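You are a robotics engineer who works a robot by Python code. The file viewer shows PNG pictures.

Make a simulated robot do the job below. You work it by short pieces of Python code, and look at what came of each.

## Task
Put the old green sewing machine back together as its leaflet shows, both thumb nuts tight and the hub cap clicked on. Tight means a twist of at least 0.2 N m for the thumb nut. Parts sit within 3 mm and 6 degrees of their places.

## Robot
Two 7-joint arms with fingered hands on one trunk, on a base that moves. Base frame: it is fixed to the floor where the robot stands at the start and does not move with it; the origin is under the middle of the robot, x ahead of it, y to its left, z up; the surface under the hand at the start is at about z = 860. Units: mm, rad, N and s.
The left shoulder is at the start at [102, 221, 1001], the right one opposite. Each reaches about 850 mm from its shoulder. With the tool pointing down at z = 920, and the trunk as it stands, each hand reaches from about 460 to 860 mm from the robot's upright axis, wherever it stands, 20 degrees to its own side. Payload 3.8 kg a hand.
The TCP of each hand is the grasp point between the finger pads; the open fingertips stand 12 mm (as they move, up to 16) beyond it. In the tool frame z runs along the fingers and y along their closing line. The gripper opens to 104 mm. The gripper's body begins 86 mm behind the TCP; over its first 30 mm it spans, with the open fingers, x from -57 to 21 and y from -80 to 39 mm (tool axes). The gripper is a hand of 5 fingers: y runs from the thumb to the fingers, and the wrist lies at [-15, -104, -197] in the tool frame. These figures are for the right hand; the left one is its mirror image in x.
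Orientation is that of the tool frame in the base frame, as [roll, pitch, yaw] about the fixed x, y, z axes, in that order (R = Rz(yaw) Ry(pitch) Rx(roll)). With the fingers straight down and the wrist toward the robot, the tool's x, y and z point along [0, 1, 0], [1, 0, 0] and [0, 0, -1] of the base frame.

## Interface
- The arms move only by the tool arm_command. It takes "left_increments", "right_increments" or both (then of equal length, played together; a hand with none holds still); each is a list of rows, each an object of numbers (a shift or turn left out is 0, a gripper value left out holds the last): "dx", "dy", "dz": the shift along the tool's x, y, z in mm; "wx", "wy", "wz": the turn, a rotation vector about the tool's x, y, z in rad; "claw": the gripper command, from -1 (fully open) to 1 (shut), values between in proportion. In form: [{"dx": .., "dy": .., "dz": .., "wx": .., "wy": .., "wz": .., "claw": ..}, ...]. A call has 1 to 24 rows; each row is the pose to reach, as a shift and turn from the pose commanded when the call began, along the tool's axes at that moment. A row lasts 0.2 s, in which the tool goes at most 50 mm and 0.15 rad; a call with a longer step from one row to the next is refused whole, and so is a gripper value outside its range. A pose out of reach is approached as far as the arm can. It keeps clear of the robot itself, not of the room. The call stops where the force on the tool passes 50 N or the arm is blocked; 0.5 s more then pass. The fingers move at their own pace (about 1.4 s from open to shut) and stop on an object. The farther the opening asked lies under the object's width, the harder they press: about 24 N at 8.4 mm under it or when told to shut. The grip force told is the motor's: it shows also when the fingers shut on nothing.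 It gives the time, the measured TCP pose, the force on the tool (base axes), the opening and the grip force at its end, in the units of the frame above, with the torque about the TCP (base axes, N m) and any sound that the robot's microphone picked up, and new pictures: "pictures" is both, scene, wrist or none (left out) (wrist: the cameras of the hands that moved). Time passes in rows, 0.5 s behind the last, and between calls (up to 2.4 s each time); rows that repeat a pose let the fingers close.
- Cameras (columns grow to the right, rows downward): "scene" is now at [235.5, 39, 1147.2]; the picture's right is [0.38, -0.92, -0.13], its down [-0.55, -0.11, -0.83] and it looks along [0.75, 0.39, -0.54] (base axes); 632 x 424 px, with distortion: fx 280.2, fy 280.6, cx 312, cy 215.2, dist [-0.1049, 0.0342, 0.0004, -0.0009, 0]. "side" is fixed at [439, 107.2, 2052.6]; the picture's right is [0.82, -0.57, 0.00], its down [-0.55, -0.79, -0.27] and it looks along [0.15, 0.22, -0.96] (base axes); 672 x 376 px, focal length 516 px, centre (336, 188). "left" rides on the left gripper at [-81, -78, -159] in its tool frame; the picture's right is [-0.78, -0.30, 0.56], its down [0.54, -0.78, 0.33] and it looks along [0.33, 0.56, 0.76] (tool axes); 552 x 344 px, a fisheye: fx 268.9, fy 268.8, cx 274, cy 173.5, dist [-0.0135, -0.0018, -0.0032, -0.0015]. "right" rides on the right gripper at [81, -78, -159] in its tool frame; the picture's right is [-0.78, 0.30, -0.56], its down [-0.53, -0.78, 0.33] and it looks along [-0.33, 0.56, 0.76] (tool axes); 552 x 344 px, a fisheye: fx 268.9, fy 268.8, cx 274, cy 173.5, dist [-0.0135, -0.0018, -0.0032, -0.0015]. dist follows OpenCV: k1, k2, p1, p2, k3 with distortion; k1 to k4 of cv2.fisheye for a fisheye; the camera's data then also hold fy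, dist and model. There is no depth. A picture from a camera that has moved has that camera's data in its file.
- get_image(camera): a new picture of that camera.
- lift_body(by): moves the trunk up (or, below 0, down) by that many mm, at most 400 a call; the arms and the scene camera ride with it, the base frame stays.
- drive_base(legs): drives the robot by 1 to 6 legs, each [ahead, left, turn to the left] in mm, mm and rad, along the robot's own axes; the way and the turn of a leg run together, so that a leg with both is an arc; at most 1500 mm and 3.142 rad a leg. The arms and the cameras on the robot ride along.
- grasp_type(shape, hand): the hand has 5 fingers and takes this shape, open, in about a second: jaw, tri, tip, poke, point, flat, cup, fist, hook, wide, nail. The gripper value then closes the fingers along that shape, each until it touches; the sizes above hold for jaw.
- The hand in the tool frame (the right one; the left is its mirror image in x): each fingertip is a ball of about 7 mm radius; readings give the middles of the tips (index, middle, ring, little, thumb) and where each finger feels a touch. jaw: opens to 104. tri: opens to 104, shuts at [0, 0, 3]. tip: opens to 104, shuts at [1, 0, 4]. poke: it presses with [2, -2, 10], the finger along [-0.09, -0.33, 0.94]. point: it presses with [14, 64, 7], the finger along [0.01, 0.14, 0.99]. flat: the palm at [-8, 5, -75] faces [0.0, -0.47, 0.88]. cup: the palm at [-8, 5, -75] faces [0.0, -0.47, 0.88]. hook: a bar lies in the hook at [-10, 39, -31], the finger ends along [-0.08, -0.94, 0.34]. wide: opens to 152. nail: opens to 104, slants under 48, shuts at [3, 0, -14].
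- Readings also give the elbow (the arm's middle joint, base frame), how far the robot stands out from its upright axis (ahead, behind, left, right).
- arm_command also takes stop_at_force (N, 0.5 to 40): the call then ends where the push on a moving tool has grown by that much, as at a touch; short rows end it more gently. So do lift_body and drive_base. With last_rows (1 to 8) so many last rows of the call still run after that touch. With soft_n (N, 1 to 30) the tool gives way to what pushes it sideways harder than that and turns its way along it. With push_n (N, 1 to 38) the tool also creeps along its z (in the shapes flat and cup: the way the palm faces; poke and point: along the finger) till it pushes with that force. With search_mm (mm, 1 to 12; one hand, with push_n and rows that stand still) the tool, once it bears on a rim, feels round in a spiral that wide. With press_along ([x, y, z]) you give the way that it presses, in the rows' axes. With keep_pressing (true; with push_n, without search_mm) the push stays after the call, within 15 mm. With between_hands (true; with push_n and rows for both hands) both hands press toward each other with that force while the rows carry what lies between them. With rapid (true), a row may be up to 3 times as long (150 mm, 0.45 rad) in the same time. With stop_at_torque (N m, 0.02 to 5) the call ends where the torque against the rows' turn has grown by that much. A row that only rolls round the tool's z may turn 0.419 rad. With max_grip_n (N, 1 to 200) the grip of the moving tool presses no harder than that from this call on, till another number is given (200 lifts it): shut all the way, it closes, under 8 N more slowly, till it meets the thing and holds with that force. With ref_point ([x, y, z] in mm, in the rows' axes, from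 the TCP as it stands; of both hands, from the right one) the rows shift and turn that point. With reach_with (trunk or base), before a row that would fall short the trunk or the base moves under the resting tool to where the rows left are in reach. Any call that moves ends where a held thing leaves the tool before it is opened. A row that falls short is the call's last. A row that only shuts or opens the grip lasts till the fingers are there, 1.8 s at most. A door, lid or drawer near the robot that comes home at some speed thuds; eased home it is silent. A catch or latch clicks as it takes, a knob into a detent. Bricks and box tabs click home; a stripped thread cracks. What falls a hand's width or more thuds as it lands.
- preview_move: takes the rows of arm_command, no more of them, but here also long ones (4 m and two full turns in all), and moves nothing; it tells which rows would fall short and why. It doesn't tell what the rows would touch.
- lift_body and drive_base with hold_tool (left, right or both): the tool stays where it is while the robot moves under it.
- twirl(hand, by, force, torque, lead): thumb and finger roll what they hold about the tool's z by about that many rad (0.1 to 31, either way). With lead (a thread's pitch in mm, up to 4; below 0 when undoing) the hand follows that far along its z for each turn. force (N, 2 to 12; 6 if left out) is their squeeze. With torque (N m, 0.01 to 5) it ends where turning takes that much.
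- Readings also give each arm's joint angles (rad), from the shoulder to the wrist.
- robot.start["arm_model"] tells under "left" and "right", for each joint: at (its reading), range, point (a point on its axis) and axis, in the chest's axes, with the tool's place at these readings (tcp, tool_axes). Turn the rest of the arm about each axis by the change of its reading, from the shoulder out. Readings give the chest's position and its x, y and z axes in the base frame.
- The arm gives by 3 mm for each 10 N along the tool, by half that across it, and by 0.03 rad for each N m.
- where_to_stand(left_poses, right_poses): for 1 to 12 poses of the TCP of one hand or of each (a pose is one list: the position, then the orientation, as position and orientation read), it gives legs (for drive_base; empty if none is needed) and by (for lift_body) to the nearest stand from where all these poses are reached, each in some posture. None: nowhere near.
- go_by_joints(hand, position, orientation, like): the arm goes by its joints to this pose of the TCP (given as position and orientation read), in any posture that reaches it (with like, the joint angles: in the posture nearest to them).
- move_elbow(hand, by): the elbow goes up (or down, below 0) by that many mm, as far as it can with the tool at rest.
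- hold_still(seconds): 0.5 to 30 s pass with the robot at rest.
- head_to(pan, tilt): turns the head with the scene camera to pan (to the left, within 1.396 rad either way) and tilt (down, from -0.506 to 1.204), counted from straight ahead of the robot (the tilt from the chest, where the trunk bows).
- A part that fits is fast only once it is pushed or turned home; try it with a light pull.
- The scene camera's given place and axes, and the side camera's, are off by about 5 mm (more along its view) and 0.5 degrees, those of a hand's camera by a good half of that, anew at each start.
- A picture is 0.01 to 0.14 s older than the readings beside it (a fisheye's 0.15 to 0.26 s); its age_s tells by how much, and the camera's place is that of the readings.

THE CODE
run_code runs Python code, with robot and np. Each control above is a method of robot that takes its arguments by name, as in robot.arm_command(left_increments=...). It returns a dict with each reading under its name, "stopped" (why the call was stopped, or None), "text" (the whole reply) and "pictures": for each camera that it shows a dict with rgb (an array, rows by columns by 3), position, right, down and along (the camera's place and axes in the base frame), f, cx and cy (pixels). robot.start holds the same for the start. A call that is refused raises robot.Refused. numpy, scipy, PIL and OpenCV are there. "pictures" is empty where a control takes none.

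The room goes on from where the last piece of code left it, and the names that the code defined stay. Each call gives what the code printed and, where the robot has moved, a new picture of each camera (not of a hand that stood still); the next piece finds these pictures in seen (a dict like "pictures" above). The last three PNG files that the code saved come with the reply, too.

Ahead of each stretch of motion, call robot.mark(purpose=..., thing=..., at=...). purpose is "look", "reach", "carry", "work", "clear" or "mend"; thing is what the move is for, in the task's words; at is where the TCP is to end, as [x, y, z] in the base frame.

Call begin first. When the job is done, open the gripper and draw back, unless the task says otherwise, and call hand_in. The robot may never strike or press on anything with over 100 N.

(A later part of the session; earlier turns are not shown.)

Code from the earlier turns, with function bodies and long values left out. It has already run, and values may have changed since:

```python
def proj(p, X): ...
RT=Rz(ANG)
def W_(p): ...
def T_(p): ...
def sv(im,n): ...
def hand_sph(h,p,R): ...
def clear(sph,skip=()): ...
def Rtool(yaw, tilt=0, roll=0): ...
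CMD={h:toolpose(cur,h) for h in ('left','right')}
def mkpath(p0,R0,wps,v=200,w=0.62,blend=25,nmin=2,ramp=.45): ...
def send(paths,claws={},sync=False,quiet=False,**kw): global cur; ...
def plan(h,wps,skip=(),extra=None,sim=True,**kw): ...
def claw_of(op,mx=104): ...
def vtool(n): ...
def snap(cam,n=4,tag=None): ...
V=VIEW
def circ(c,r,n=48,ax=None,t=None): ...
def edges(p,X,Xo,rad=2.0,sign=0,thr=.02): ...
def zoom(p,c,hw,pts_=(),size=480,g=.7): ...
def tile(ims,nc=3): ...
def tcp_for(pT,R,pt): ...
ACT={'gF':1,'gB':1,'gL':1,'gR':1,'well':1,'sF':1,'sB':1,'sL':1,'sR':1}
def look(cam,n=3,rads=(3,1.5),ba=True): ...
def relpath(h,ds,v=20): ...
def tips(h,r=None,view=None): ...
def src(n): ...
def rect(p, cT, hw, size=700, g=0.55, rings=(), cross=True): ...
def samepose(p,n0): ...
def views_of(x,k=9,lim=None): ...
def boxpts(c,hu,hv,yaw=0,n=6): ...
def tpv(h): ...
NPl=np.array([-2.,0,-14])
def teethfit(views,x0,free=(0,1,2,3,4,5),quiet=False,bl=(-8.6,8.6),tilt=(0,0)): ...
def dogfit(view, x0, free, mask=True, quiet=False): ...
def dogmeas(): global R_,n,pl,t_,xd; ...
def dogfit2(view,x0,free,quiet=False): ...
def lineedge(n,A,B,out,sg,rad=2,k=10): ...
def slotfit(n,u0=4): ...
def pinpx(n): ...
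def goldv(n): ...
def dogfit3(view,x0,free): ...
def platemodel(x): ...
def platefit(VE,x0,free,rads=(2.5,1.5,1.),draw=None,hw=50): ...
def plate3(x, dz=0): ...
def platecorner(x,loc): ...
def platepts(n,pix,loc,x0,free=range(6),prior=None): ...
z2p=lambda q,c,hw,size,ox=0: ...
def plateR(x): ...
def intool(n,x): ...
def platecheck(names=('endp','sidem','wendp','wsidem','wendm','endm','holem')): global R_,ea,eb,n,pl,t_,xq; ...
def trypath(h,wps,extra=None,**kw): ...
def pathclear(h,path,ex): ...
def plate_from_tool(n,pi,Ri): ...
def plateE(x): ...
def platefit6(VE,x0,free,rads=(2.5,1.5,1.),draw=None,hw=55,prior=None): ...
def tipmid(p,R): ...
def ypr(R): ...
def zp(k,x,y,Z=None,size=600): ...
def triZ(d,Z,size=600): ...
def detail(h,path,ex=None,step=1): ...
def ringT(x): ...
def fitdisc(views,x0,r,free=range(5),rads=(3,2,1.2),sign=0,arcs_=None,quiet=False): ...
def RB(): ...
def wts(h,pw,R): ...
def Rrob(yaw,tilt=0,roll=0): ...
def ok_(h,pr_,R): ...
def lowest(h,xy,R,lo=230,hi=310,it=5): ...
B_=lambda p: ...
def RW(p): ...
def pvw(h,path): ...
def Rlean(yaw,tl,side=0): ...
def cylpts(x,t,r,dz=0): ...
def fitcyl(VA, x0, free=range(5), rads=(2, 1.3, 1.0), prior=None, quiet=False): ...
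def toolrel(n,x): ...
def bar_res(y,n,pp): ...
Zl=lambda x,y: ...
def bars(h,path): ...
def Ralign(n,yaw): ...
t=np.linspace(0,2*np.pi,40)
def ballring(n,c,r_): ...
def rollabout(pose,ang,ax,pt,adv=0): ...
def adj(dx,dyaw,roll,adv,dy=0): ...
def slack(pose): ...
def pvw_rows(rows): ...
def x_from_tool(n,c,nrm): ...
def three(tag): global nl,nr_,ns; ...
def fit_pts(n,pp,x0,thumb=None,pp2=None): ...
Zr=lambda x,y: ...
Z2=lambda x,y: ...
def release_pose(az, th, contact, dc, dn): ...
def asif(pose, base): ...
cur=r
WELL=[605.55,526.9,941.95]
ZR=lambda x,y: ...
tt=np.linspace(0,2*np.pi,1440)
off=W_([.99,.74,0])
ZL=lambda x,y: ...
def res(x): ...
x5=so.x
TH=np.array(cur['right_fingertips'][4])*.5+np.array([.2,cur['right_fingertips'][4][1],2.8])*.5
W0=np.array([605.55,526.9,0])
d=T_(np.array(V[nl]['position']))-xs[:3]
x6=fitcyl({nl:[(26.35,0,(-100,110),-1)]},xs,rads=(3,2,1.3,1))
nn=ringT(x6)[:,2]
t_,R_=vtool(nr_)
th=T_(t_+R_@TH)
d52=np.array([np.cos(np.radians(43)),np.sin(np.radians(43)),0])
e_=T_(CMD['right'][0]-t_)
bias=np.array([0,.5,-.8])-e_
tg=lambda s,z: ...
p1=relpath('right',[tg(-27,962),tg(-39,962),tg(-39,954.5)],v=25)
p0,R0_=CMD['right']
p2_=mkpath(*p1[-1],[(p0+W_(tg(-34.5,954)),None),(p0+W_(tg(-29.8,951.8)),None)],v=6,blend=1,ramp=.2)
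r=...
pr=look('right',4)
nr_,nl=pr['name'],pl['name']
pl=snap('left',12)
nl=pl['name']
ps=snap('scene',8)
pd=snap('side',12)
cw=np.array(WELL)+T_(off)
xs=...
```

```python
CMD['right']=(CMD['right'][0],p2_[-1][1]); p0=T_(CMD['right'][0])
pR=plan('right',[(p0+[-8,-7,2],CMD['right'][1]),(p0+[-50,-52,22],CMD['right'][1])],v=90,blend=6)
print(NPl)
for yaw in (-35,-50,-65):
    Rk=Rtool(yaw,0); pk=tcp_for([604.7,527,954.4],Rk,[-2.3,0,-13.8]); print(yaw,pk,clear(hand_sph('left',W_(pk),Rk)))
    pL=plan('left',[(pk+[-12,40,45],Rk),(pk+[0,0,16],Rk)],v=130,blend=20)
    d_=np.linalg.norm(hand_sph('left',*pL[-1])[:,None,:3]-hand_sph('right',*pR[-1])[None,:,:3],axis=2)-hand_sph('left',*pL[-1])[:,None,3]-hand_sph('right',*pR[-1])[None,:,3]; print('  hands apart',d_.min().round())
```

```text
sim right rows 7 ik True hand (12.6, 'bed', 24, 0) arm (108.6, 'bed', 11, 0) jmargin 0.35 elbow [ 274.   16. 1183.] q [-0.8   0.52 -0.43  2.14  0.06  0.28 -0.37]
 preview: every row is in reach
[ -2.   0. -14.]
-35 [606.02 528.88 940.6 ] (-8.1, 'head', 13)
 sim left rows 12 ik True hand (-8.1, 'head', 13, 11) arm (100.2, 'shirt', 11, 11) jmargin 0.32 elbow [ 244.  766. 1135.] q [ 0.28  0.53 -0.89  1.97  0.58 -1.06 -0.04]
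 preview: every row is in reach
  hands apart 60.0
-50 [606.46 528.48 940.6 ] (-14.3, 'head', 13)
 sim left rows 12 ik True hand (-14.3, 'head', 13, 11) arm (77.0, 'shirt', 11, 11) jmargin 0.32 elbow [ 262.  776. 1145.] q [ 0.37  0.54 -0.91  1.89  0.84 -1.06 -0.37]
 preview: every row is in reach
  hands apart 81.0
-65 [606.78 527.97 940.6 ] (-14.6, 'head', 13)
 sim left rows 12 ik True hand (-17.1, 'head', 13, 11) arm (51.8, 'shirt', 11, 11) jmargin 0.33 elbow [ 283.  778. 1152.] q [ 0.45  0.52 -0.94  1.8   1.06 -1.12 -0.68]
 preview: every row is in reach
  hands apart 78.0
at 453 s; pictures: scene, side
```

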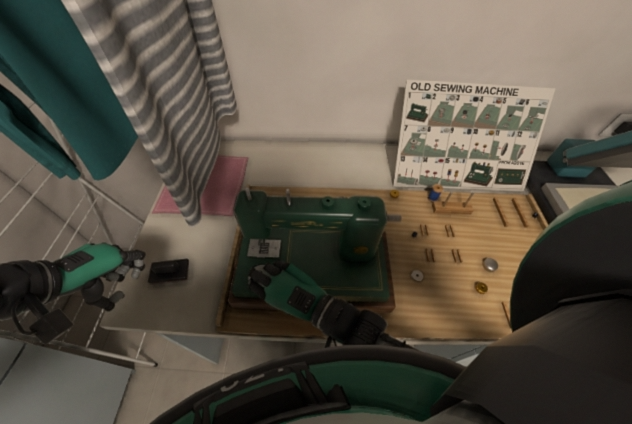

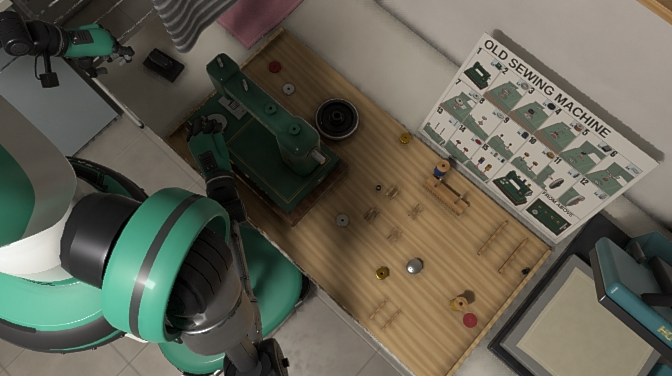

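```python
for yaw,tl in ((-35,15),(-45,20),(-50,25),(-60,20)):
    Rk=Rtool(yaw,tl); pk=tcp_for([604.7,527,954.4],Rk,[-2.3,0,-13.8]); print(yaw,tl,pk,clear(hand_sph('left',W_(pk),Rk)))
    pL=plan('left',[(pk+[-22,40,45],Rk),(pk+[0,0,14],Rk)],v=130,blend=20)
    d_=np.linalg.norm(hand_sph('left',*pL[-1])[:,None,:3]-hand_sph('right',*pR[-1])[None,:,:3],axis=2)-hand_sph('left',*pL[-1])[:,None,3]-hand_sph('right',*pR[-1])[None,:,3]; print('  hands apart',d_.min().round())
```

```text
-35 15 [608.02 531.75 941.67] (1.4, 'head', 13)
 sim left rows 12 ik True hand (1.4, 'head', 13, 11) arm (135.8, 'shirt', 11, 11) jmargin 0.26 elbow [ 232.  749. 1124.] q [ 0.21  0.49 -0.95  2.03  0.2  -1.09 -0.01]
 preview: every row is in reach
  hands apart 21.0
-45 20 [609.57 531.87 942.22] (3.6, 'head', 13)
 sim left rows 12 ik True hand (3.6, 'head', 13, 11) arm (136.8, 'shirt', 11, 11) jmargin 0.26 elbow [ 229.  758. 1128.] q [ 0.22  0.53 -0.96  2.04  0.25 -1.02 -0.2 ]
 preview: every row is in reach
  hands apart 33.0
-50 25 [610.76 532.09 942.86] (8.0, 'head', 13)
 sim left rows 12 ik True hand (8.0, 'head', 13, 11) arm (144.3, 'shirt', 11, 11) jmargin 0.25 elbow [ 223.  760. 1129.] q [ 0.2   0.54 -0.97  2.05  0.22 -0.97 -0.29]
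 preview: every row is in reach
  hands apart 39.0
-60 20 [610.66 530.44 942.22] (3.2, 'head', 13)
 sim left rows 12 ik True hand (3.2, 'head', 13, 11) arm (116.8, 'shirt', 11, 11) jmargin 0.29 elbow [ 238.  776. 1141.] q [ 0.29  0.58 -0.96  2.    0.56 -0.94 -0.53]
 preview: every row is in reach
  hands apart 55.0
at 453 s; pictures: scene, side
```

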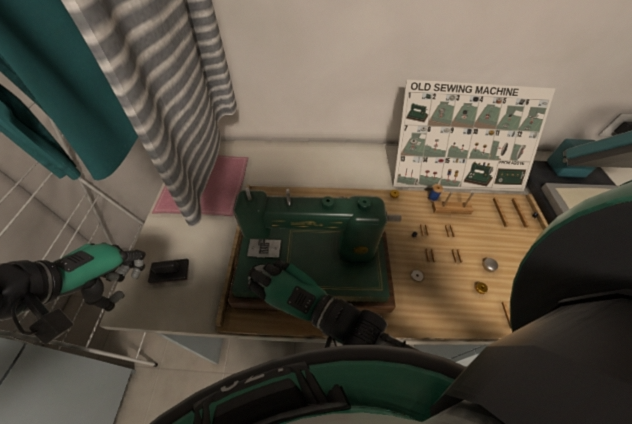

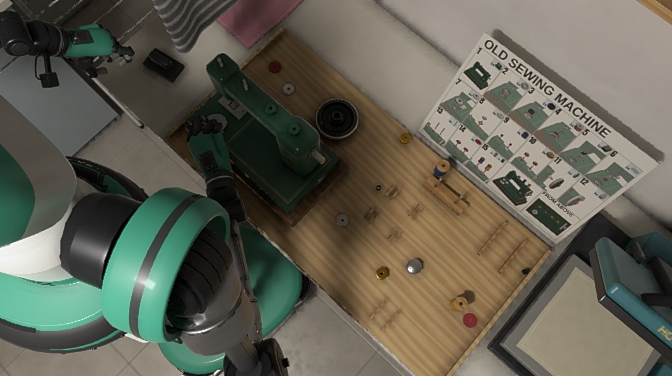

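```python
Rk=Rtool(-57,26); KP=np.array([-2.3,0,-13.8]); pk=tcp_for([604.7,527,954.4],Rk,KP)
pL=plan('left',[(pk+[-22,45,45],Rk),(pk+[-1,0,14],Rk)],v=130,blend=20)
robot.mark(purpose='reach',thing='round cover',at=W_(pk).tolist())
r=send({'right':pR,'left':pL},{'left':claw_of(22)})
if not r['stopped']: CMD['right']=pR[-1]; CMD['left']=pL[-1]
ACT['well']=0
pl=look('left',6); pr=look('right',6); nl,nr_=pl['name'],pr['name']; print(r['left_fingertips'])
xs=np.array([603.9,526.2,946.4,-6,6])
sv(np.hstack([zoom(V[k],proj(V[k],W_([605,527,950])),hw,[circ(W_(WELL),26.6),cylpts(xs,t,26.35),cylpts(xs,t,5.2,10.5)],800,.55) for k,hw in ((nl,55),(nr_,40))]),'cov3.png')
```

```text
sim left rows 12 ik True hand (10.5, 'head', 13, 11) arm (139.0, 'shirt', 11, 11) jmargin 0.27 elbow [ 223.  769. 1134.] q [ 0.22  0.57 -0.96  2.05  0.34 -0.92 -0.44]
 preview: every row is in reach
right t=455.8 T [530.47 462.32 989.4 ] yaw 81.2 z [ 0.56  0.55 -0.62] F [ 0.47 -0.62  0.3 ] Tq [ 0.01 -0.04  0.04] open 17.4 grip 0.0 stop: None | cmd-meas [-0.32  0.08 -0.8 ] 0.26
    {"left joints allow a turn about the tool's z of": [3.316, -0.873], "right joints allow a turn about the tool's z of": [0.349, -4.014]}
left t=455.8 T [609.84 529.09 957.2 ] yaw -56.9 z [ 0.37  0.24 -0.9 ] F [-0.21  0.87  0.4 ] Tq [0.01 0.03 0.04] open 21.8 grip 0.0 stop: None | cmd-meas [ 0.67  2.33 -0.2 ] 0.22
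    {"left joints allow a turn about the tool's z of": [3.316, -0.873], "right joints allow a turn about the tool's z of": [0.349, -4.014]}
view L282
 tcp [610.13 531.64 957.69] cmd-act [ 0.38 -0.22 -0.69] tilt [365.45 242.6 ] pts 0 crv 32
view R283
 tcp [530.35 462.52 989.7 ] cmd-act [-0.2  -0.11 -1.1 ] tilt [554.97 551.38] pts 0 crv 0
[[-1.9, 19.7, -12.8], [8.4, -3.1, -46.9], [24.6, -6.5, -54.8], [36.3, -8.2, -62.2], [-2.3, -18.8, -15.3]]
at 456 s; pictures: scene, right, left, side, cov3.png
```

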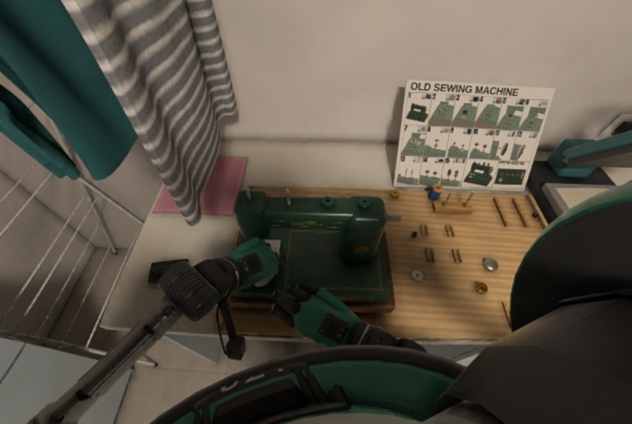

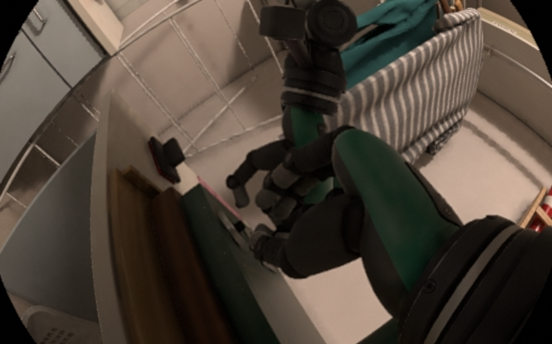

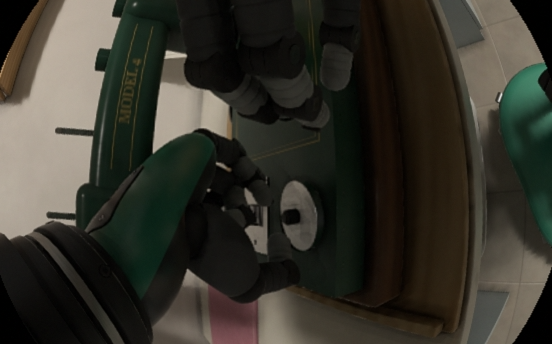

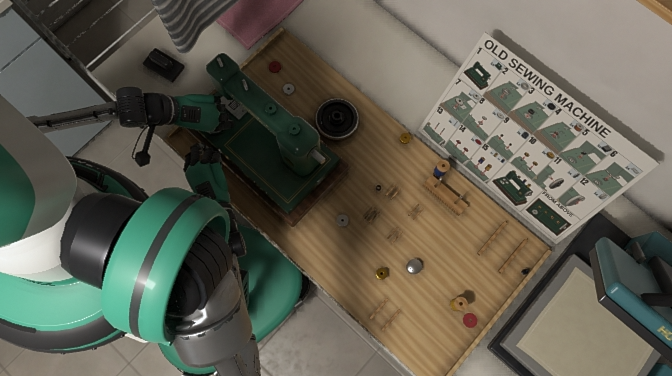

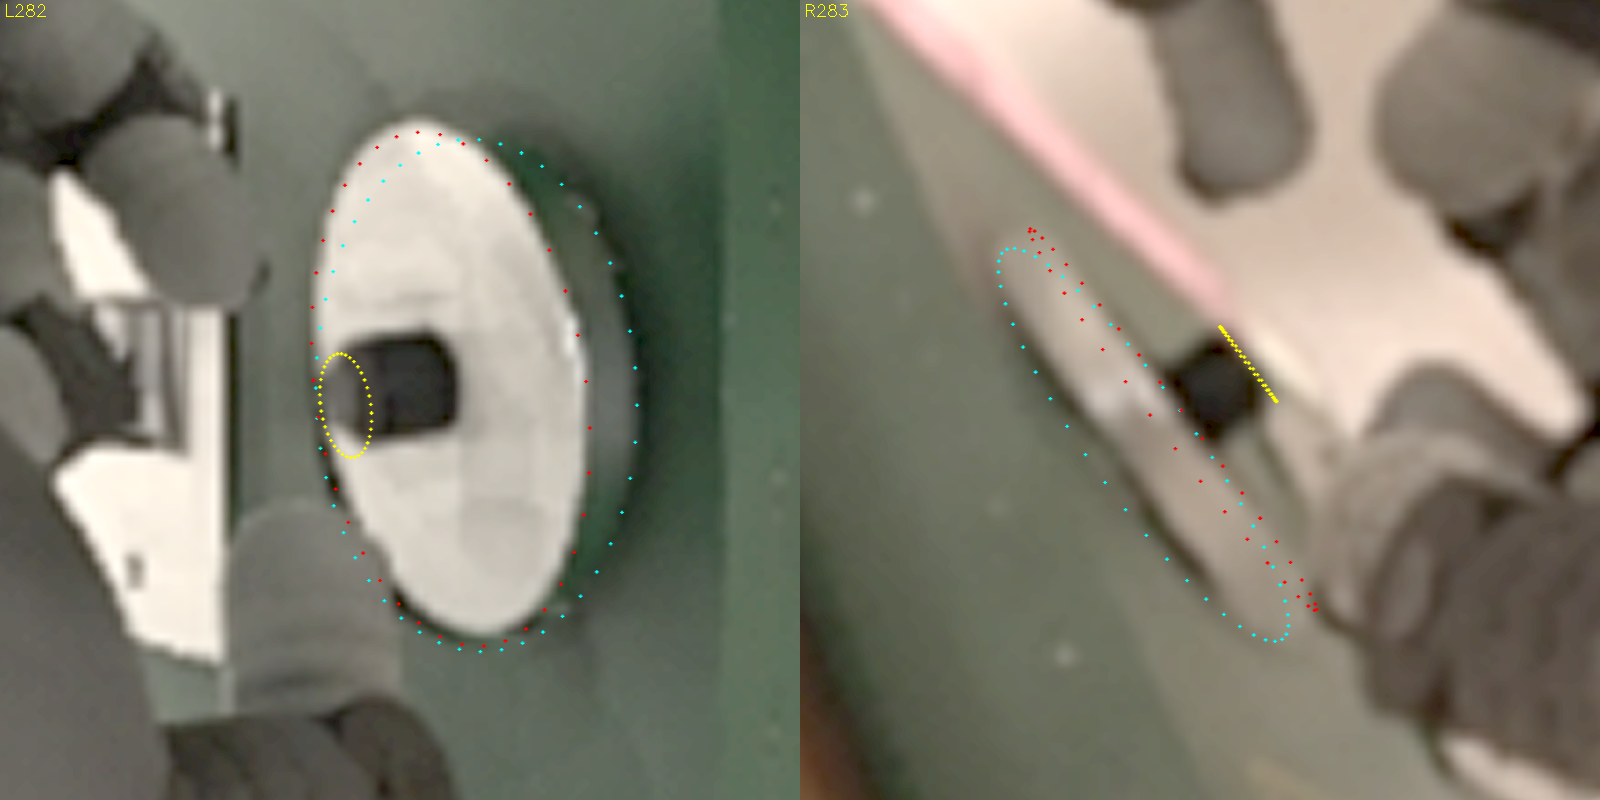

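```python
print(xs,pk,WELL)
def covpts(x): return [cylpts(x,tt,26.35,0),cylpts(x,tt,5.2,10.5),cylpts(x,tt,5.2,0)]
wl=np.array([WELL[0],WELL[1],941.95,0,0])
ims=[]
for n in ['L282','R283']:
    c=proj(V[n],W_(xs[:3])[None])[0] 
    ims.append(zoom(V[n],c,65 if n[0]=='L' else 60,covpts(xs)+[cylpts(wl,tt,26.6,0)],size=880))
    ims.append(zoom(V[n],c,65 if n[0]=='L' else 60,[],size=880))
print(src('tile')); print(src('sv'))
sv(np.vstack([np.hstack(ims[:2]),np.hstack(ims[2:])]),'a.png') if False else None
from PIL import Image
Image.fromarray(np.vstack([np.hstack(ims[:2]),np.hstack(ims[2:])])).save('a.png')
print(len(tt),len(t))
```

```text
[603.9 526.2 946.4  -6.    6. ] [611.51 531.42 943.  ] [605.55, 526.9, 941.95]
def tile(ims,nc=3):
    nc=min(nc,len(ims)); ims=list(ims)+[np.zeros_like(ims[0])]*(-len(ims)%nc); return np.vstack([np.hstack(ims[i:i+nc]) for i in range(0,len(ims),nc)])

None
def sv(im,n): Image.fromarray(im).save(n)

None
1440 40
at 456 s; pictures: a.png
```

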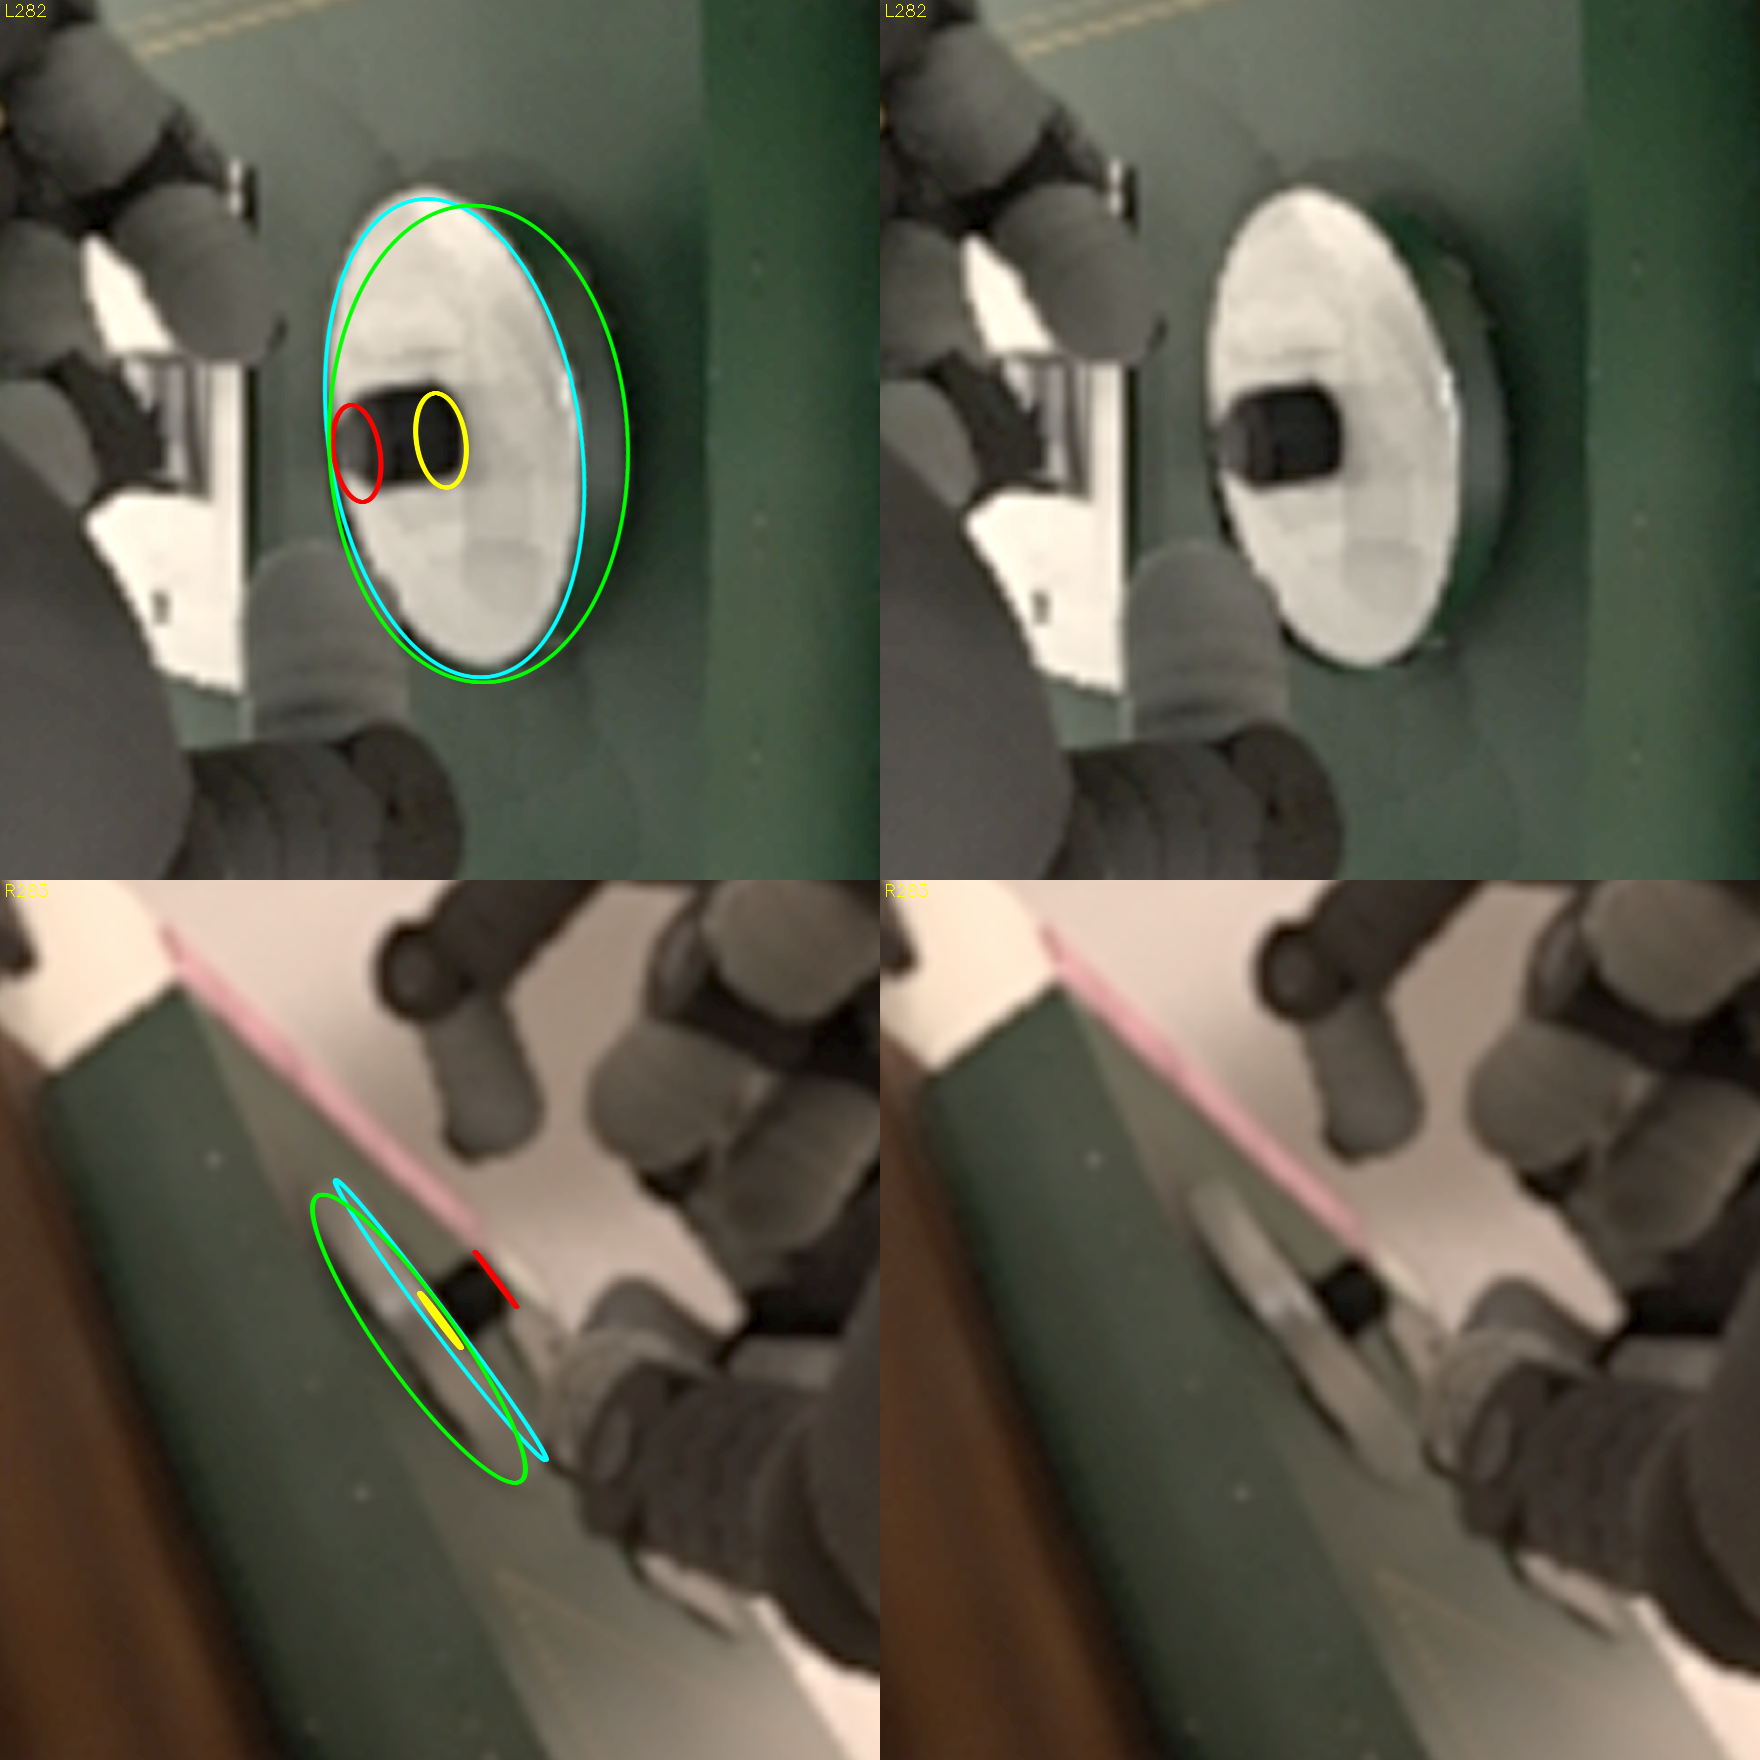

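```python
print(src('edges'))
for sg in (1,-1):
    x1=fitcyl({'L282':[(26.35,0,'all',sg)]},xs,free=[0,1,2,3,4],rads=(3,2,1.3,1),prior={2:0.5})
    print(sg,toolrel('L282',x1))
print(tips('left',view='L282'), cur['left_fingertips'])
t_,R_=vtool('L282'); print(T_(t_),T_(t_+R_@KP), RT.T@R_)
```

```text
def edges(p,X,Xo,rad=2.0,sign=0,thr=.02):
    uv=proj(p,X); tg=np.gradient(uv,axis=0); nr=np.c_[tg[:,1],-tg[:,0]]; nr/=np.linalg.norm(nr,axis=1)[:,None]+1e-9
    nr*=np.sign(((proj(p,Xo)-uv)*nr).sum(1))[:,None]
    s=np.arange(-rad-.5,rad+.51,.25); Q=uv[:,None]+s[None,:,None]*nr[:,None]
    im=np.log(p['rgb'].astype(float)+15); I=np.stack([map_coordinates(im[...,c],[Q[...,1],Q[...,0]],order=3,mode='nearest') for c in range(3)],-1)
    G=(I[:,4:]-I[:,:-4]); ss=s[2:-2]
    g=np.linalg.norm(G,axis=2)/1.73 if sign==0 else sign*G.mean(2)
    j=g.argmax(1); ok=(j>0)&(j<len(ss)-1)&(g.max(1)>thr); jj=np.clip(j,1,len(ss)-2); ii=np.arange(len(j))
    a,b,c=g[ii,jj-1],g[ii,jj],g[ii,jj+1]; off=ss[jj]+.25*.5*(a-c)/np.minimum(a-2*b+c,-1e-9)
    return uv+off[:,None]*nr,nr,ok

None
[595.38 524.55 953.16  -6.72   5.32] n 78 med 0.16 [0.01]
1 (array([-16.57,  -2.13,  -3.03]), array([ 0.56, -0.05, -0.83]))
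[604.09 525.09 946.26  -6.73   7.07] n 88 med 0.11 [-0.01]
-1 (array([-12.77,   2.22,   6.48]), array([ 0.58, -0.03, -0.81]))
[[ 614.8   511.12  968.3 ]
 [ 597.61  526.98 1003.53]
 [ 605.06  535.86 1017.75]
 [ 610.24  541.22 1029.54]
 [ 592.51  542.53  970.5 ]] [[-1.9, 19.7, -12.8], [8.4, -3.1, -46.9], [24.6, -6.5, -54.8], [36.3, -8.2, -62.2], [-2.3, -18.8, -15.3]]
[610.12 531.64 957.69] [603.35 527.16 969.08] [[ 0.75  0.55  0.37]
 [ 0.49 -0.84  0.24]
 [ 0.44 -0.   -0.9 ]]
at 456 s; pictures: none, as the robot has not moved
```

```python
xs2=x1.copy()
n='L282'; c=proj(V[n],W_(xs[:3])[None])[0]
t60=np.linspace(0,2*np.pi,60)
w2=np.array([605.75,525.8,941.95,0,0])
a=zoom(V[n],c,42,[cylpts(xs2,t60,26.35,0),cylpts(xs2,t60,26.35,-5.5),cylpts(xs2,t60,5.2,10.5),cylpts(w2,t60,26.6,0)],size=890,g=.5)
b=zoom(V[n],c,42,[],size=890,g=.45)
sv(np.hstack([a,b]),'a.png')
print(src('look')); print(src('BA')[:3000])
```

```text
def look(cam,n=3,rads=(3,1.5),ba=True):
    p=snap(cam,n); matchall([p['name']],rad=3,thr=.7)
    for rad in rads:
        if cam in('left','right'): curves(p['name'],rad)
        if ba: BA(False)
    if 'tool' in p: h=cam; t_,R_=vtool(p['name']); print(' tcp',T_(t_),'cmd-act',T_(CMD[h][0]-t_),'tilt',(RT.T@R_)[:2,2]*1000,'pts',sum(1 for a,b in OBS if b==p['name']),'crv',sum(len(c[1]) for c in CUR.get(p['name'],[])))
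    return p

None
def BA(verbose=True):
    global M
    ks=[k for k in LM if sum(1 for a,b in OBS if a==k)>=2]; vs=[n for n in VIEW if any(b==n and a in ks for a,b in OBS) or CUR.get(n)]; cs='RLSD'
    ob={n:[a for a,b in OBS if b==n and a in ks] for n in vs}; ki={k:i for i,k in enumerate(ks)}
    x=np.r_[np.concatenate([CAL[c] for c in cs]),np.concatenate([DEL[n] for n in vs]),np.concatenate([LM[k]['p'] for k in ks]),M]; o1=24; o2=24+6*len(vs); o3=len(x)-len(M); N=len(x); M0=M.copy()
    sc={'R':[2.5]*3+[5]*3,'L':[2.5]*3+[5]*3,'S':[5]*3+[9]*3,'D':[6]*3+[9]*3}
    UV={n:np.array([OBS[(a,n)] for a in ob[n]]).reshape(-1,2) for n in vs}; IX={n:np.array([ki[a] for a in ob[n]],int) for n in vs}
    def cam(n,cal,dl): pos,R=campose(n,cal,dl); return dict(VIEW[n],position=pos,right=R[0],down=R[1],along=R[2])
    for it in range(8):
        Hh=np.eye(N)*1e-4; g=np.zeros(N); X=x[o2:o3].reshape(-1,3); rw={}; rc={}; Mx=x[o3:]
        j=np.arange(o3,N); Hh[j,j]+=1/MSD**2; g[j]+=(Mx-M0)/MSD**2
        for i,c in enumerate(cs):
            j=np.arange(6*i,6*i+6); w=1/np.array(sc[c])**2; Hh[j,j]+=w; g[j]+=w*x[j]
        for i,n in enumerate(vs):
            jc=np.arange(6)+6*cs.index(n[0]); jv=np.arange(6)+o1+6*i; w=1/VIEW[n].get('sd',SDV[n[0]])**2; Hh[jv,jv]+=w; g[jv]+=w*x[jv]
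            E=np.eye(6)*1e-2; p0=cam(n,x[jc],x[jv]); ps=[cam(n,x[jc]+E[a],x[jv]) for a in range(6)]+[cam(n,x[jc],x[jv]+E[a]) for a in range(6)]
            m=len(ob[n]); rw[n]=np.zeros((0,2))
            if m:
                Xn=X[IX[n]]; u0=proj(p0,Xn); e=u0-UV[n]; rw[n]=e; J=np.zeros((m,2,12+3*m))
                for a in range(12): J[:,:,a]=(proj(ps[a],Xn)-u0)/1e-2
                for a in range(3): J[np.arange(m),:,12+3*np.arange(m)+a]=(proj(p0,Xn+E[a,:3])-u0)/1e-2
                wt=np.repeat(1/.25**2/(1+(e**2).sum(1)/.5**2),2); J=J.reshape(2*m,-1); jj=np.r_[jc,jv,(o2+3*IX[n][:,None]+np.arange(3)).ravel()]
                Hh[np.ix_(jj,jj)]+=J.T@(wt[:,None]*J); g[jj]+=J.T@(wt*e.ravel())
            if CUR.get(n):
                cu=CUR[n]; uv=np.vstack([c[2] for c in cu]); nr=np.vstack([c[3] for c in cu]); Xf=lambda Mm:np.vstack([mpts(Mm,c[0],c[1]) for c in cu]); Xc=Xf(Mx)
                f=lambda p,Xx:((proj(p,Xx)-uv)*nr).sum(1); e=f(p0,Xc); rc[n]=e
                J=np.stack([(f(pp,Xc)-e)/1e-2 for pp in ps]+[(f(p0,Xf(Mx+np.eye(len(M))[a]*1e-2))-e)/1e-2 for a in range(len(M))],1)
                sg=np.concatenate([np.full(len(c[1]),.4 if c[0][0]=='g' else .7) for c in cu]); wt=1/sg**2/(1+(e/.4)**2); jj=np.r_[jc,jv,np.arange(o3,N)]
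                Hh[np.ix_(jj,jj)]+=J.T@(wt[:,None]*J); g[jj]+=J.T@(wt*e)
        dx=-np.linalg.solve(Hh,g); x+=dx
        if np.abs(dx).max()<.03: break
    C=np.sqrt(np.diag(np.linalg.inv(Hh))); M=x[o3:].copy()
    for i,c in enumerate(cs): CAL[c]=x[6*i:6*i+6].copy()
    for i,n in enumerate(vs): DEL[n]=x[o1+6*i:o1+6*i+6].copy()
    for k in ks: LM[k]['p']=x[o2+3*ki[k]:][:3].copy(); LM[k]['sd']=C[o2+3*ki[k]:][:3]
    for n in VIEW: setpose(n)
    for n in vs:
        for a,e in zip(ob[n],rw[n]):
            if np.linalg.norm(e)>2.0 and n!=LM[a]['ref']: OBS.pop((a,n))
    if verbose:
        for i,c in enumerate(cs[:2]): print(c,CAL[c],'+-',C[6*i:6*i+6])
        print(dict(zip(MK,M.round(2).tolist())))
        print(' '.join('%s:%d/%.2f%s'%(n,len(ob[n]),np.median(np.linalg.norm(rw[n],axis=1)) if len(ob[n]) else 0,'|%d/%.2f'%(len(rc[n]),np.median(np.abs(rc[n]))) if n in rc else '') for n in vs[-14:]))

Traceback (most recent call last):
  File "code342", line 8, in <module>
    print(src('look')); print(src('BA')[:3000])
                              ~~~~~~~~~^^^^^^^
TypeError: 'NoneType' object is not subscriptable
at 456 s; pictures: a.png
```

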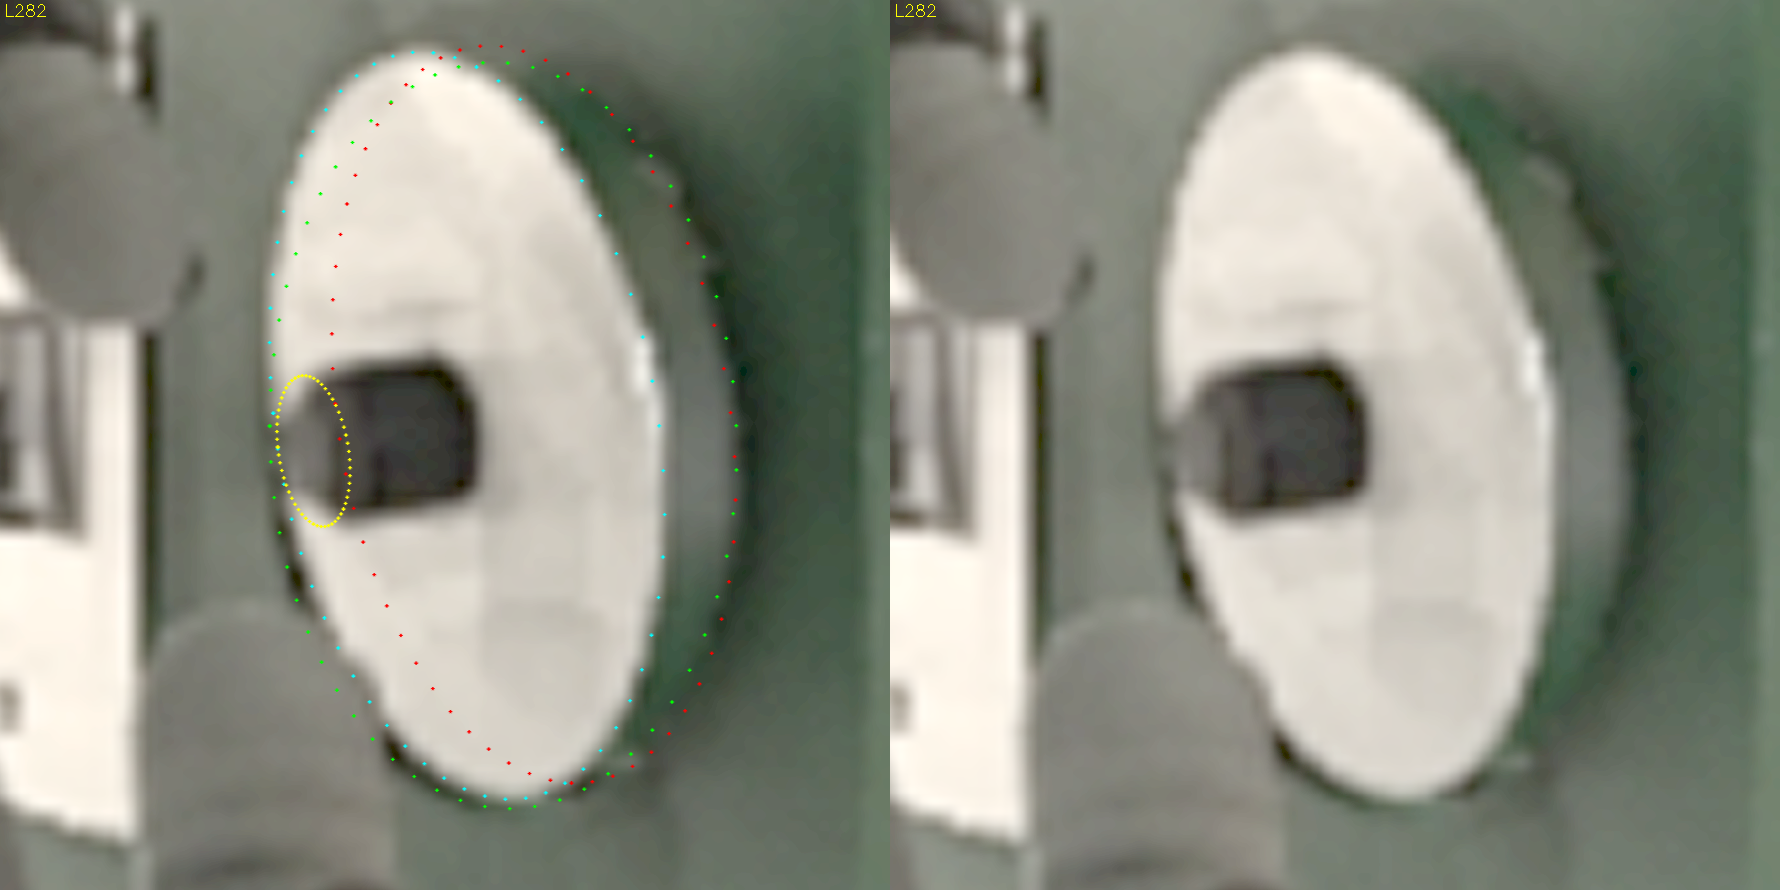

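```python
kn=xs2[:3]+ringT(xs2)[:,2]*7.6
t_,R_=vtool('L282'); d=kn-T_(t_+R_@KP); print(kn,d)
robot.mark(purpose='mend',thing='round cover (leaning in the well)',at=list(CMD['left'][0]+W_(d)))
d[2]+=0.7
path=relpath('left',[np.array([d[0],d[1],-6]),d],v=14)
r=send({'left':path},stop_at_force=2.0)
print(r['left_touch'] if 'left_touch' in r else [k for k in r if 'touch' in k])
pl=look('left'); pr=look('right',ba=False)
ims=[zoom(V[n],proj(V[n],W_(xs[:3])[None])[0],55,[],size=880) for n in (pl['name'],pr['name'])]
sv(np.hstack(ims),'a.png')
```

```text
[605.02 525.97 953.75] [  1.67  -1.19 -15.34]
left t=457.6 T [609.64 528.22 942.9 ] yaw -56.8 z [ 0.37  0.24 -0.9 ] F [0.33 0.54 1.6 ] Tq [-0.03 -0.01 -0.01] open 21.7 grip 0.1 stop: None | cmd-meas [ 2.54  2.02 -0.53] 0.2
    {'left_touch': [[-5.6, 14.7, -5.5], None, None, None, None], "left joints allow a turn about the tool's z of": [3.142, -0.873]}
[[-5.6, 14.7, -5.5], None, None, None, None]
view L284
 tcp [610.3  528.5  944.28] cmd-act [ 1.88  1.73 -1.91] tilt [365.54 240.41] pts 1 crv 21
view R285
 tcp [530.26 462.5  989.72] cmd-act [-0.12 -0.09 -1.12] tilt [554.99 551.41] pts 0 crv 0
at 458 s; pictures: scene, left, side, a.png
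```

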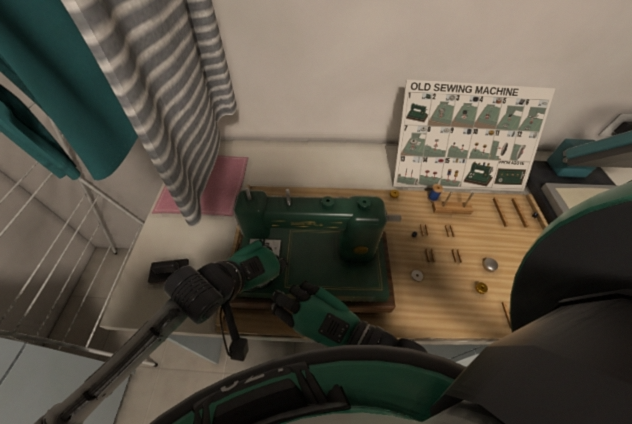

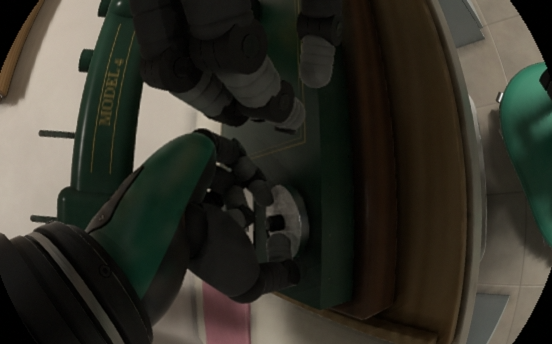

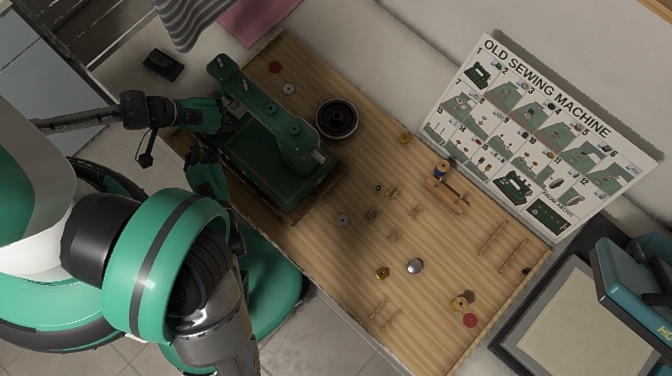

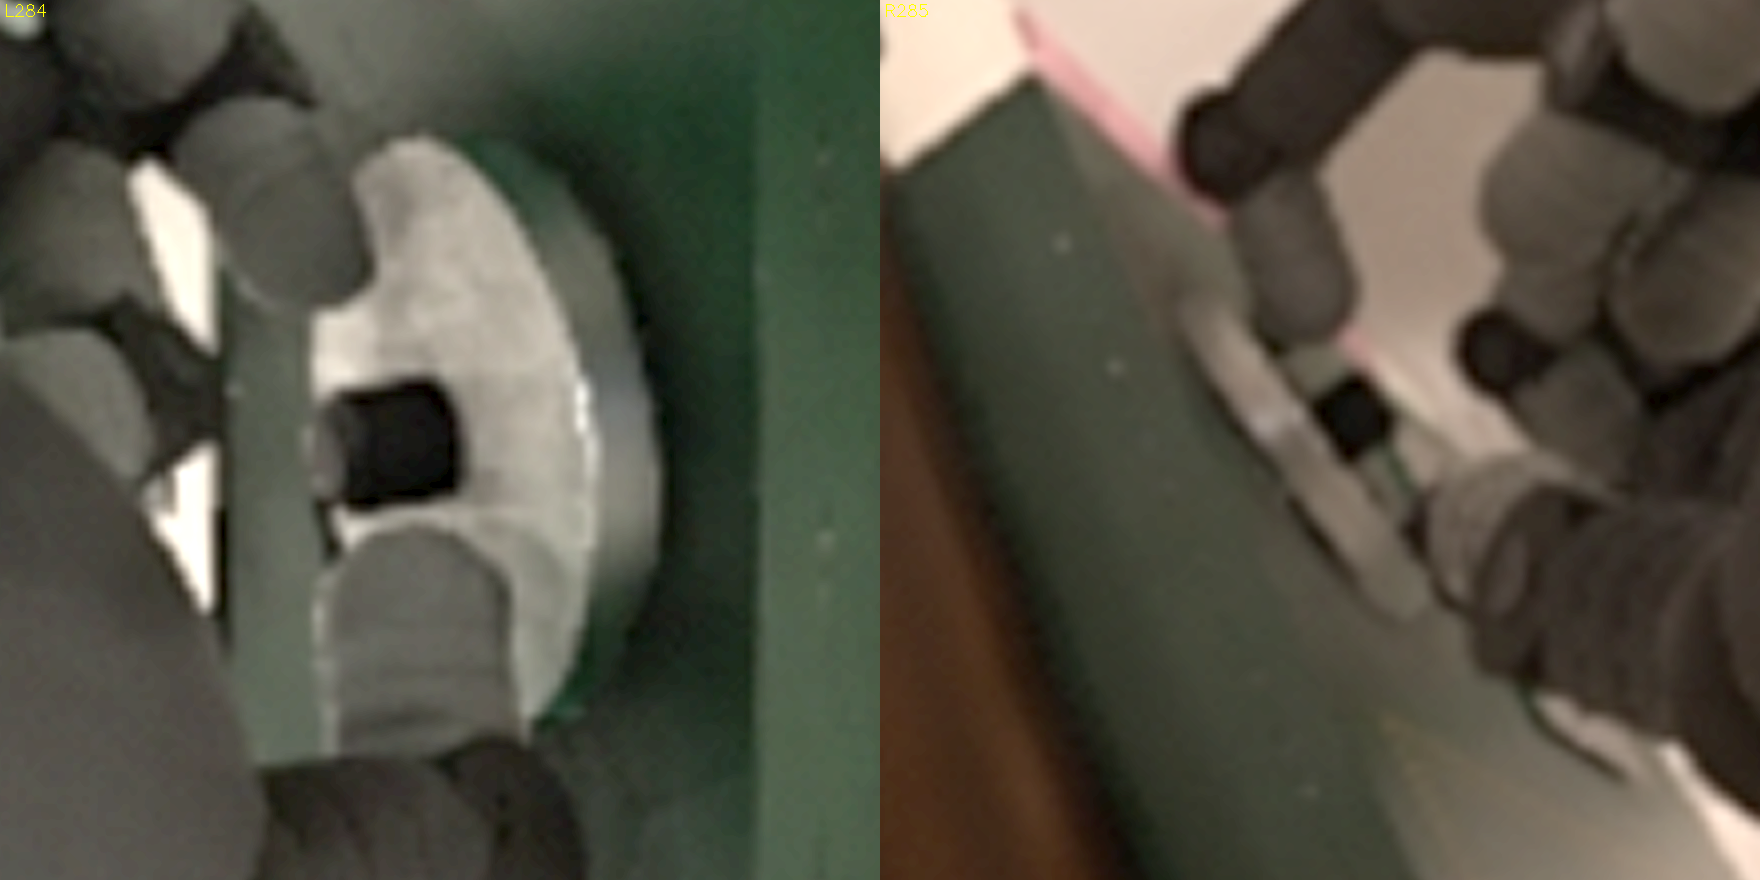

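```python
x3=fitcyl({'L284':[(26.35,0,(-75,75),-1),(26.35,0,(160,200),-1),(5.2,0,(-60,60),1)]},xs2,free=[0,1,2,3,4],rads=(3,2,1.3,1),prior={2:0.5,3:1,4:1})
print(toolrel('L284',x3))
kn=x3[:3]+ringT(x3)[:,2]*7.6
t_,R_=vtool('L284'); print('knob in tool',R_.T@(W_(kn)-t_),'KP',KP,'tips',cur['left_fingertips'][0],cur['left_fingertips'][4]); print(kn-T_(t_+R_@KP))
print(tips('left',view='L284')[[0,4]])
n='L284'; c=proj(V[n],W_(xs[:3])[None])[0]
tp=tips('left',view='L284')[[0,4]]
a=zoom(V[n],c,48,[cylpts(x3,t60,26.35,0),cylpts(x3,t60,26.35,-5.5),cylpts(x3,t60,5.2,10.5),cylpts(x3,t60,5.2,0),np.array([W_(q) for q in tp])],size=890,g=.5)
n='R285'; c=proj(V[n],W_(xs[:3])[None])[0]
b=zoom(V[n],c,48,[cylpts(x3,t60,26.35,0),cylpts(x3,t60,26.35,-5.5),cylpts(x3,t60,5.2,10.5),cylpts(x3,t60,5.2,0),np.array([W_(q) for q in tp])],size=890,g=.5)
sv(np.hstack([a,b]),'a.png'); print(cur['left_joints'] if 'left_joints' in cur else [k for k in cur])
```

```text
[600.59 525.83 949.35  -6.95   7.19] n 75 med 0.13 [-0.03, 0.38, 0.02]
(array([-6.41, -3.07, -8.75]), array([ 0.58, -0.03, -0.81]))
knob in tool [ -1.97  -3.33 -14.92] KP [ -2.3   0.  -13.8] tips [-1.9, 19.7, -12.8] [-2.3, -18.8, -15.3]
[-1.98  2.69  1.16]
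[[614.95 507.99 954.92]
 [592.7  539.44 957.06]]
['stopped', 'text', 'clock', 'left_position', 'left_orientation', 'left_wrist_force', 'left_torque', 'left_opening', 'left_finger_force', 'left_shape', 'left_fingertips', 'left_touch', 'left_joint angles', 'left_elbow', 'right_position', 'right_orientation', 'right_wrist_force', 'right_torque', 'right_opening', 'right_finger_force', 'right_shape', 'right_fingertips', 'right_joint angles', 'right_elbow', "left joints allow a turn about the tool's z of", 'trunk travel left (down, up)', 'robot x, y, heading', 'stands out', 'chest position', 'chest axes', 'head pan, tilt', 'pictures']
at 458 s; pictures: a.png
```

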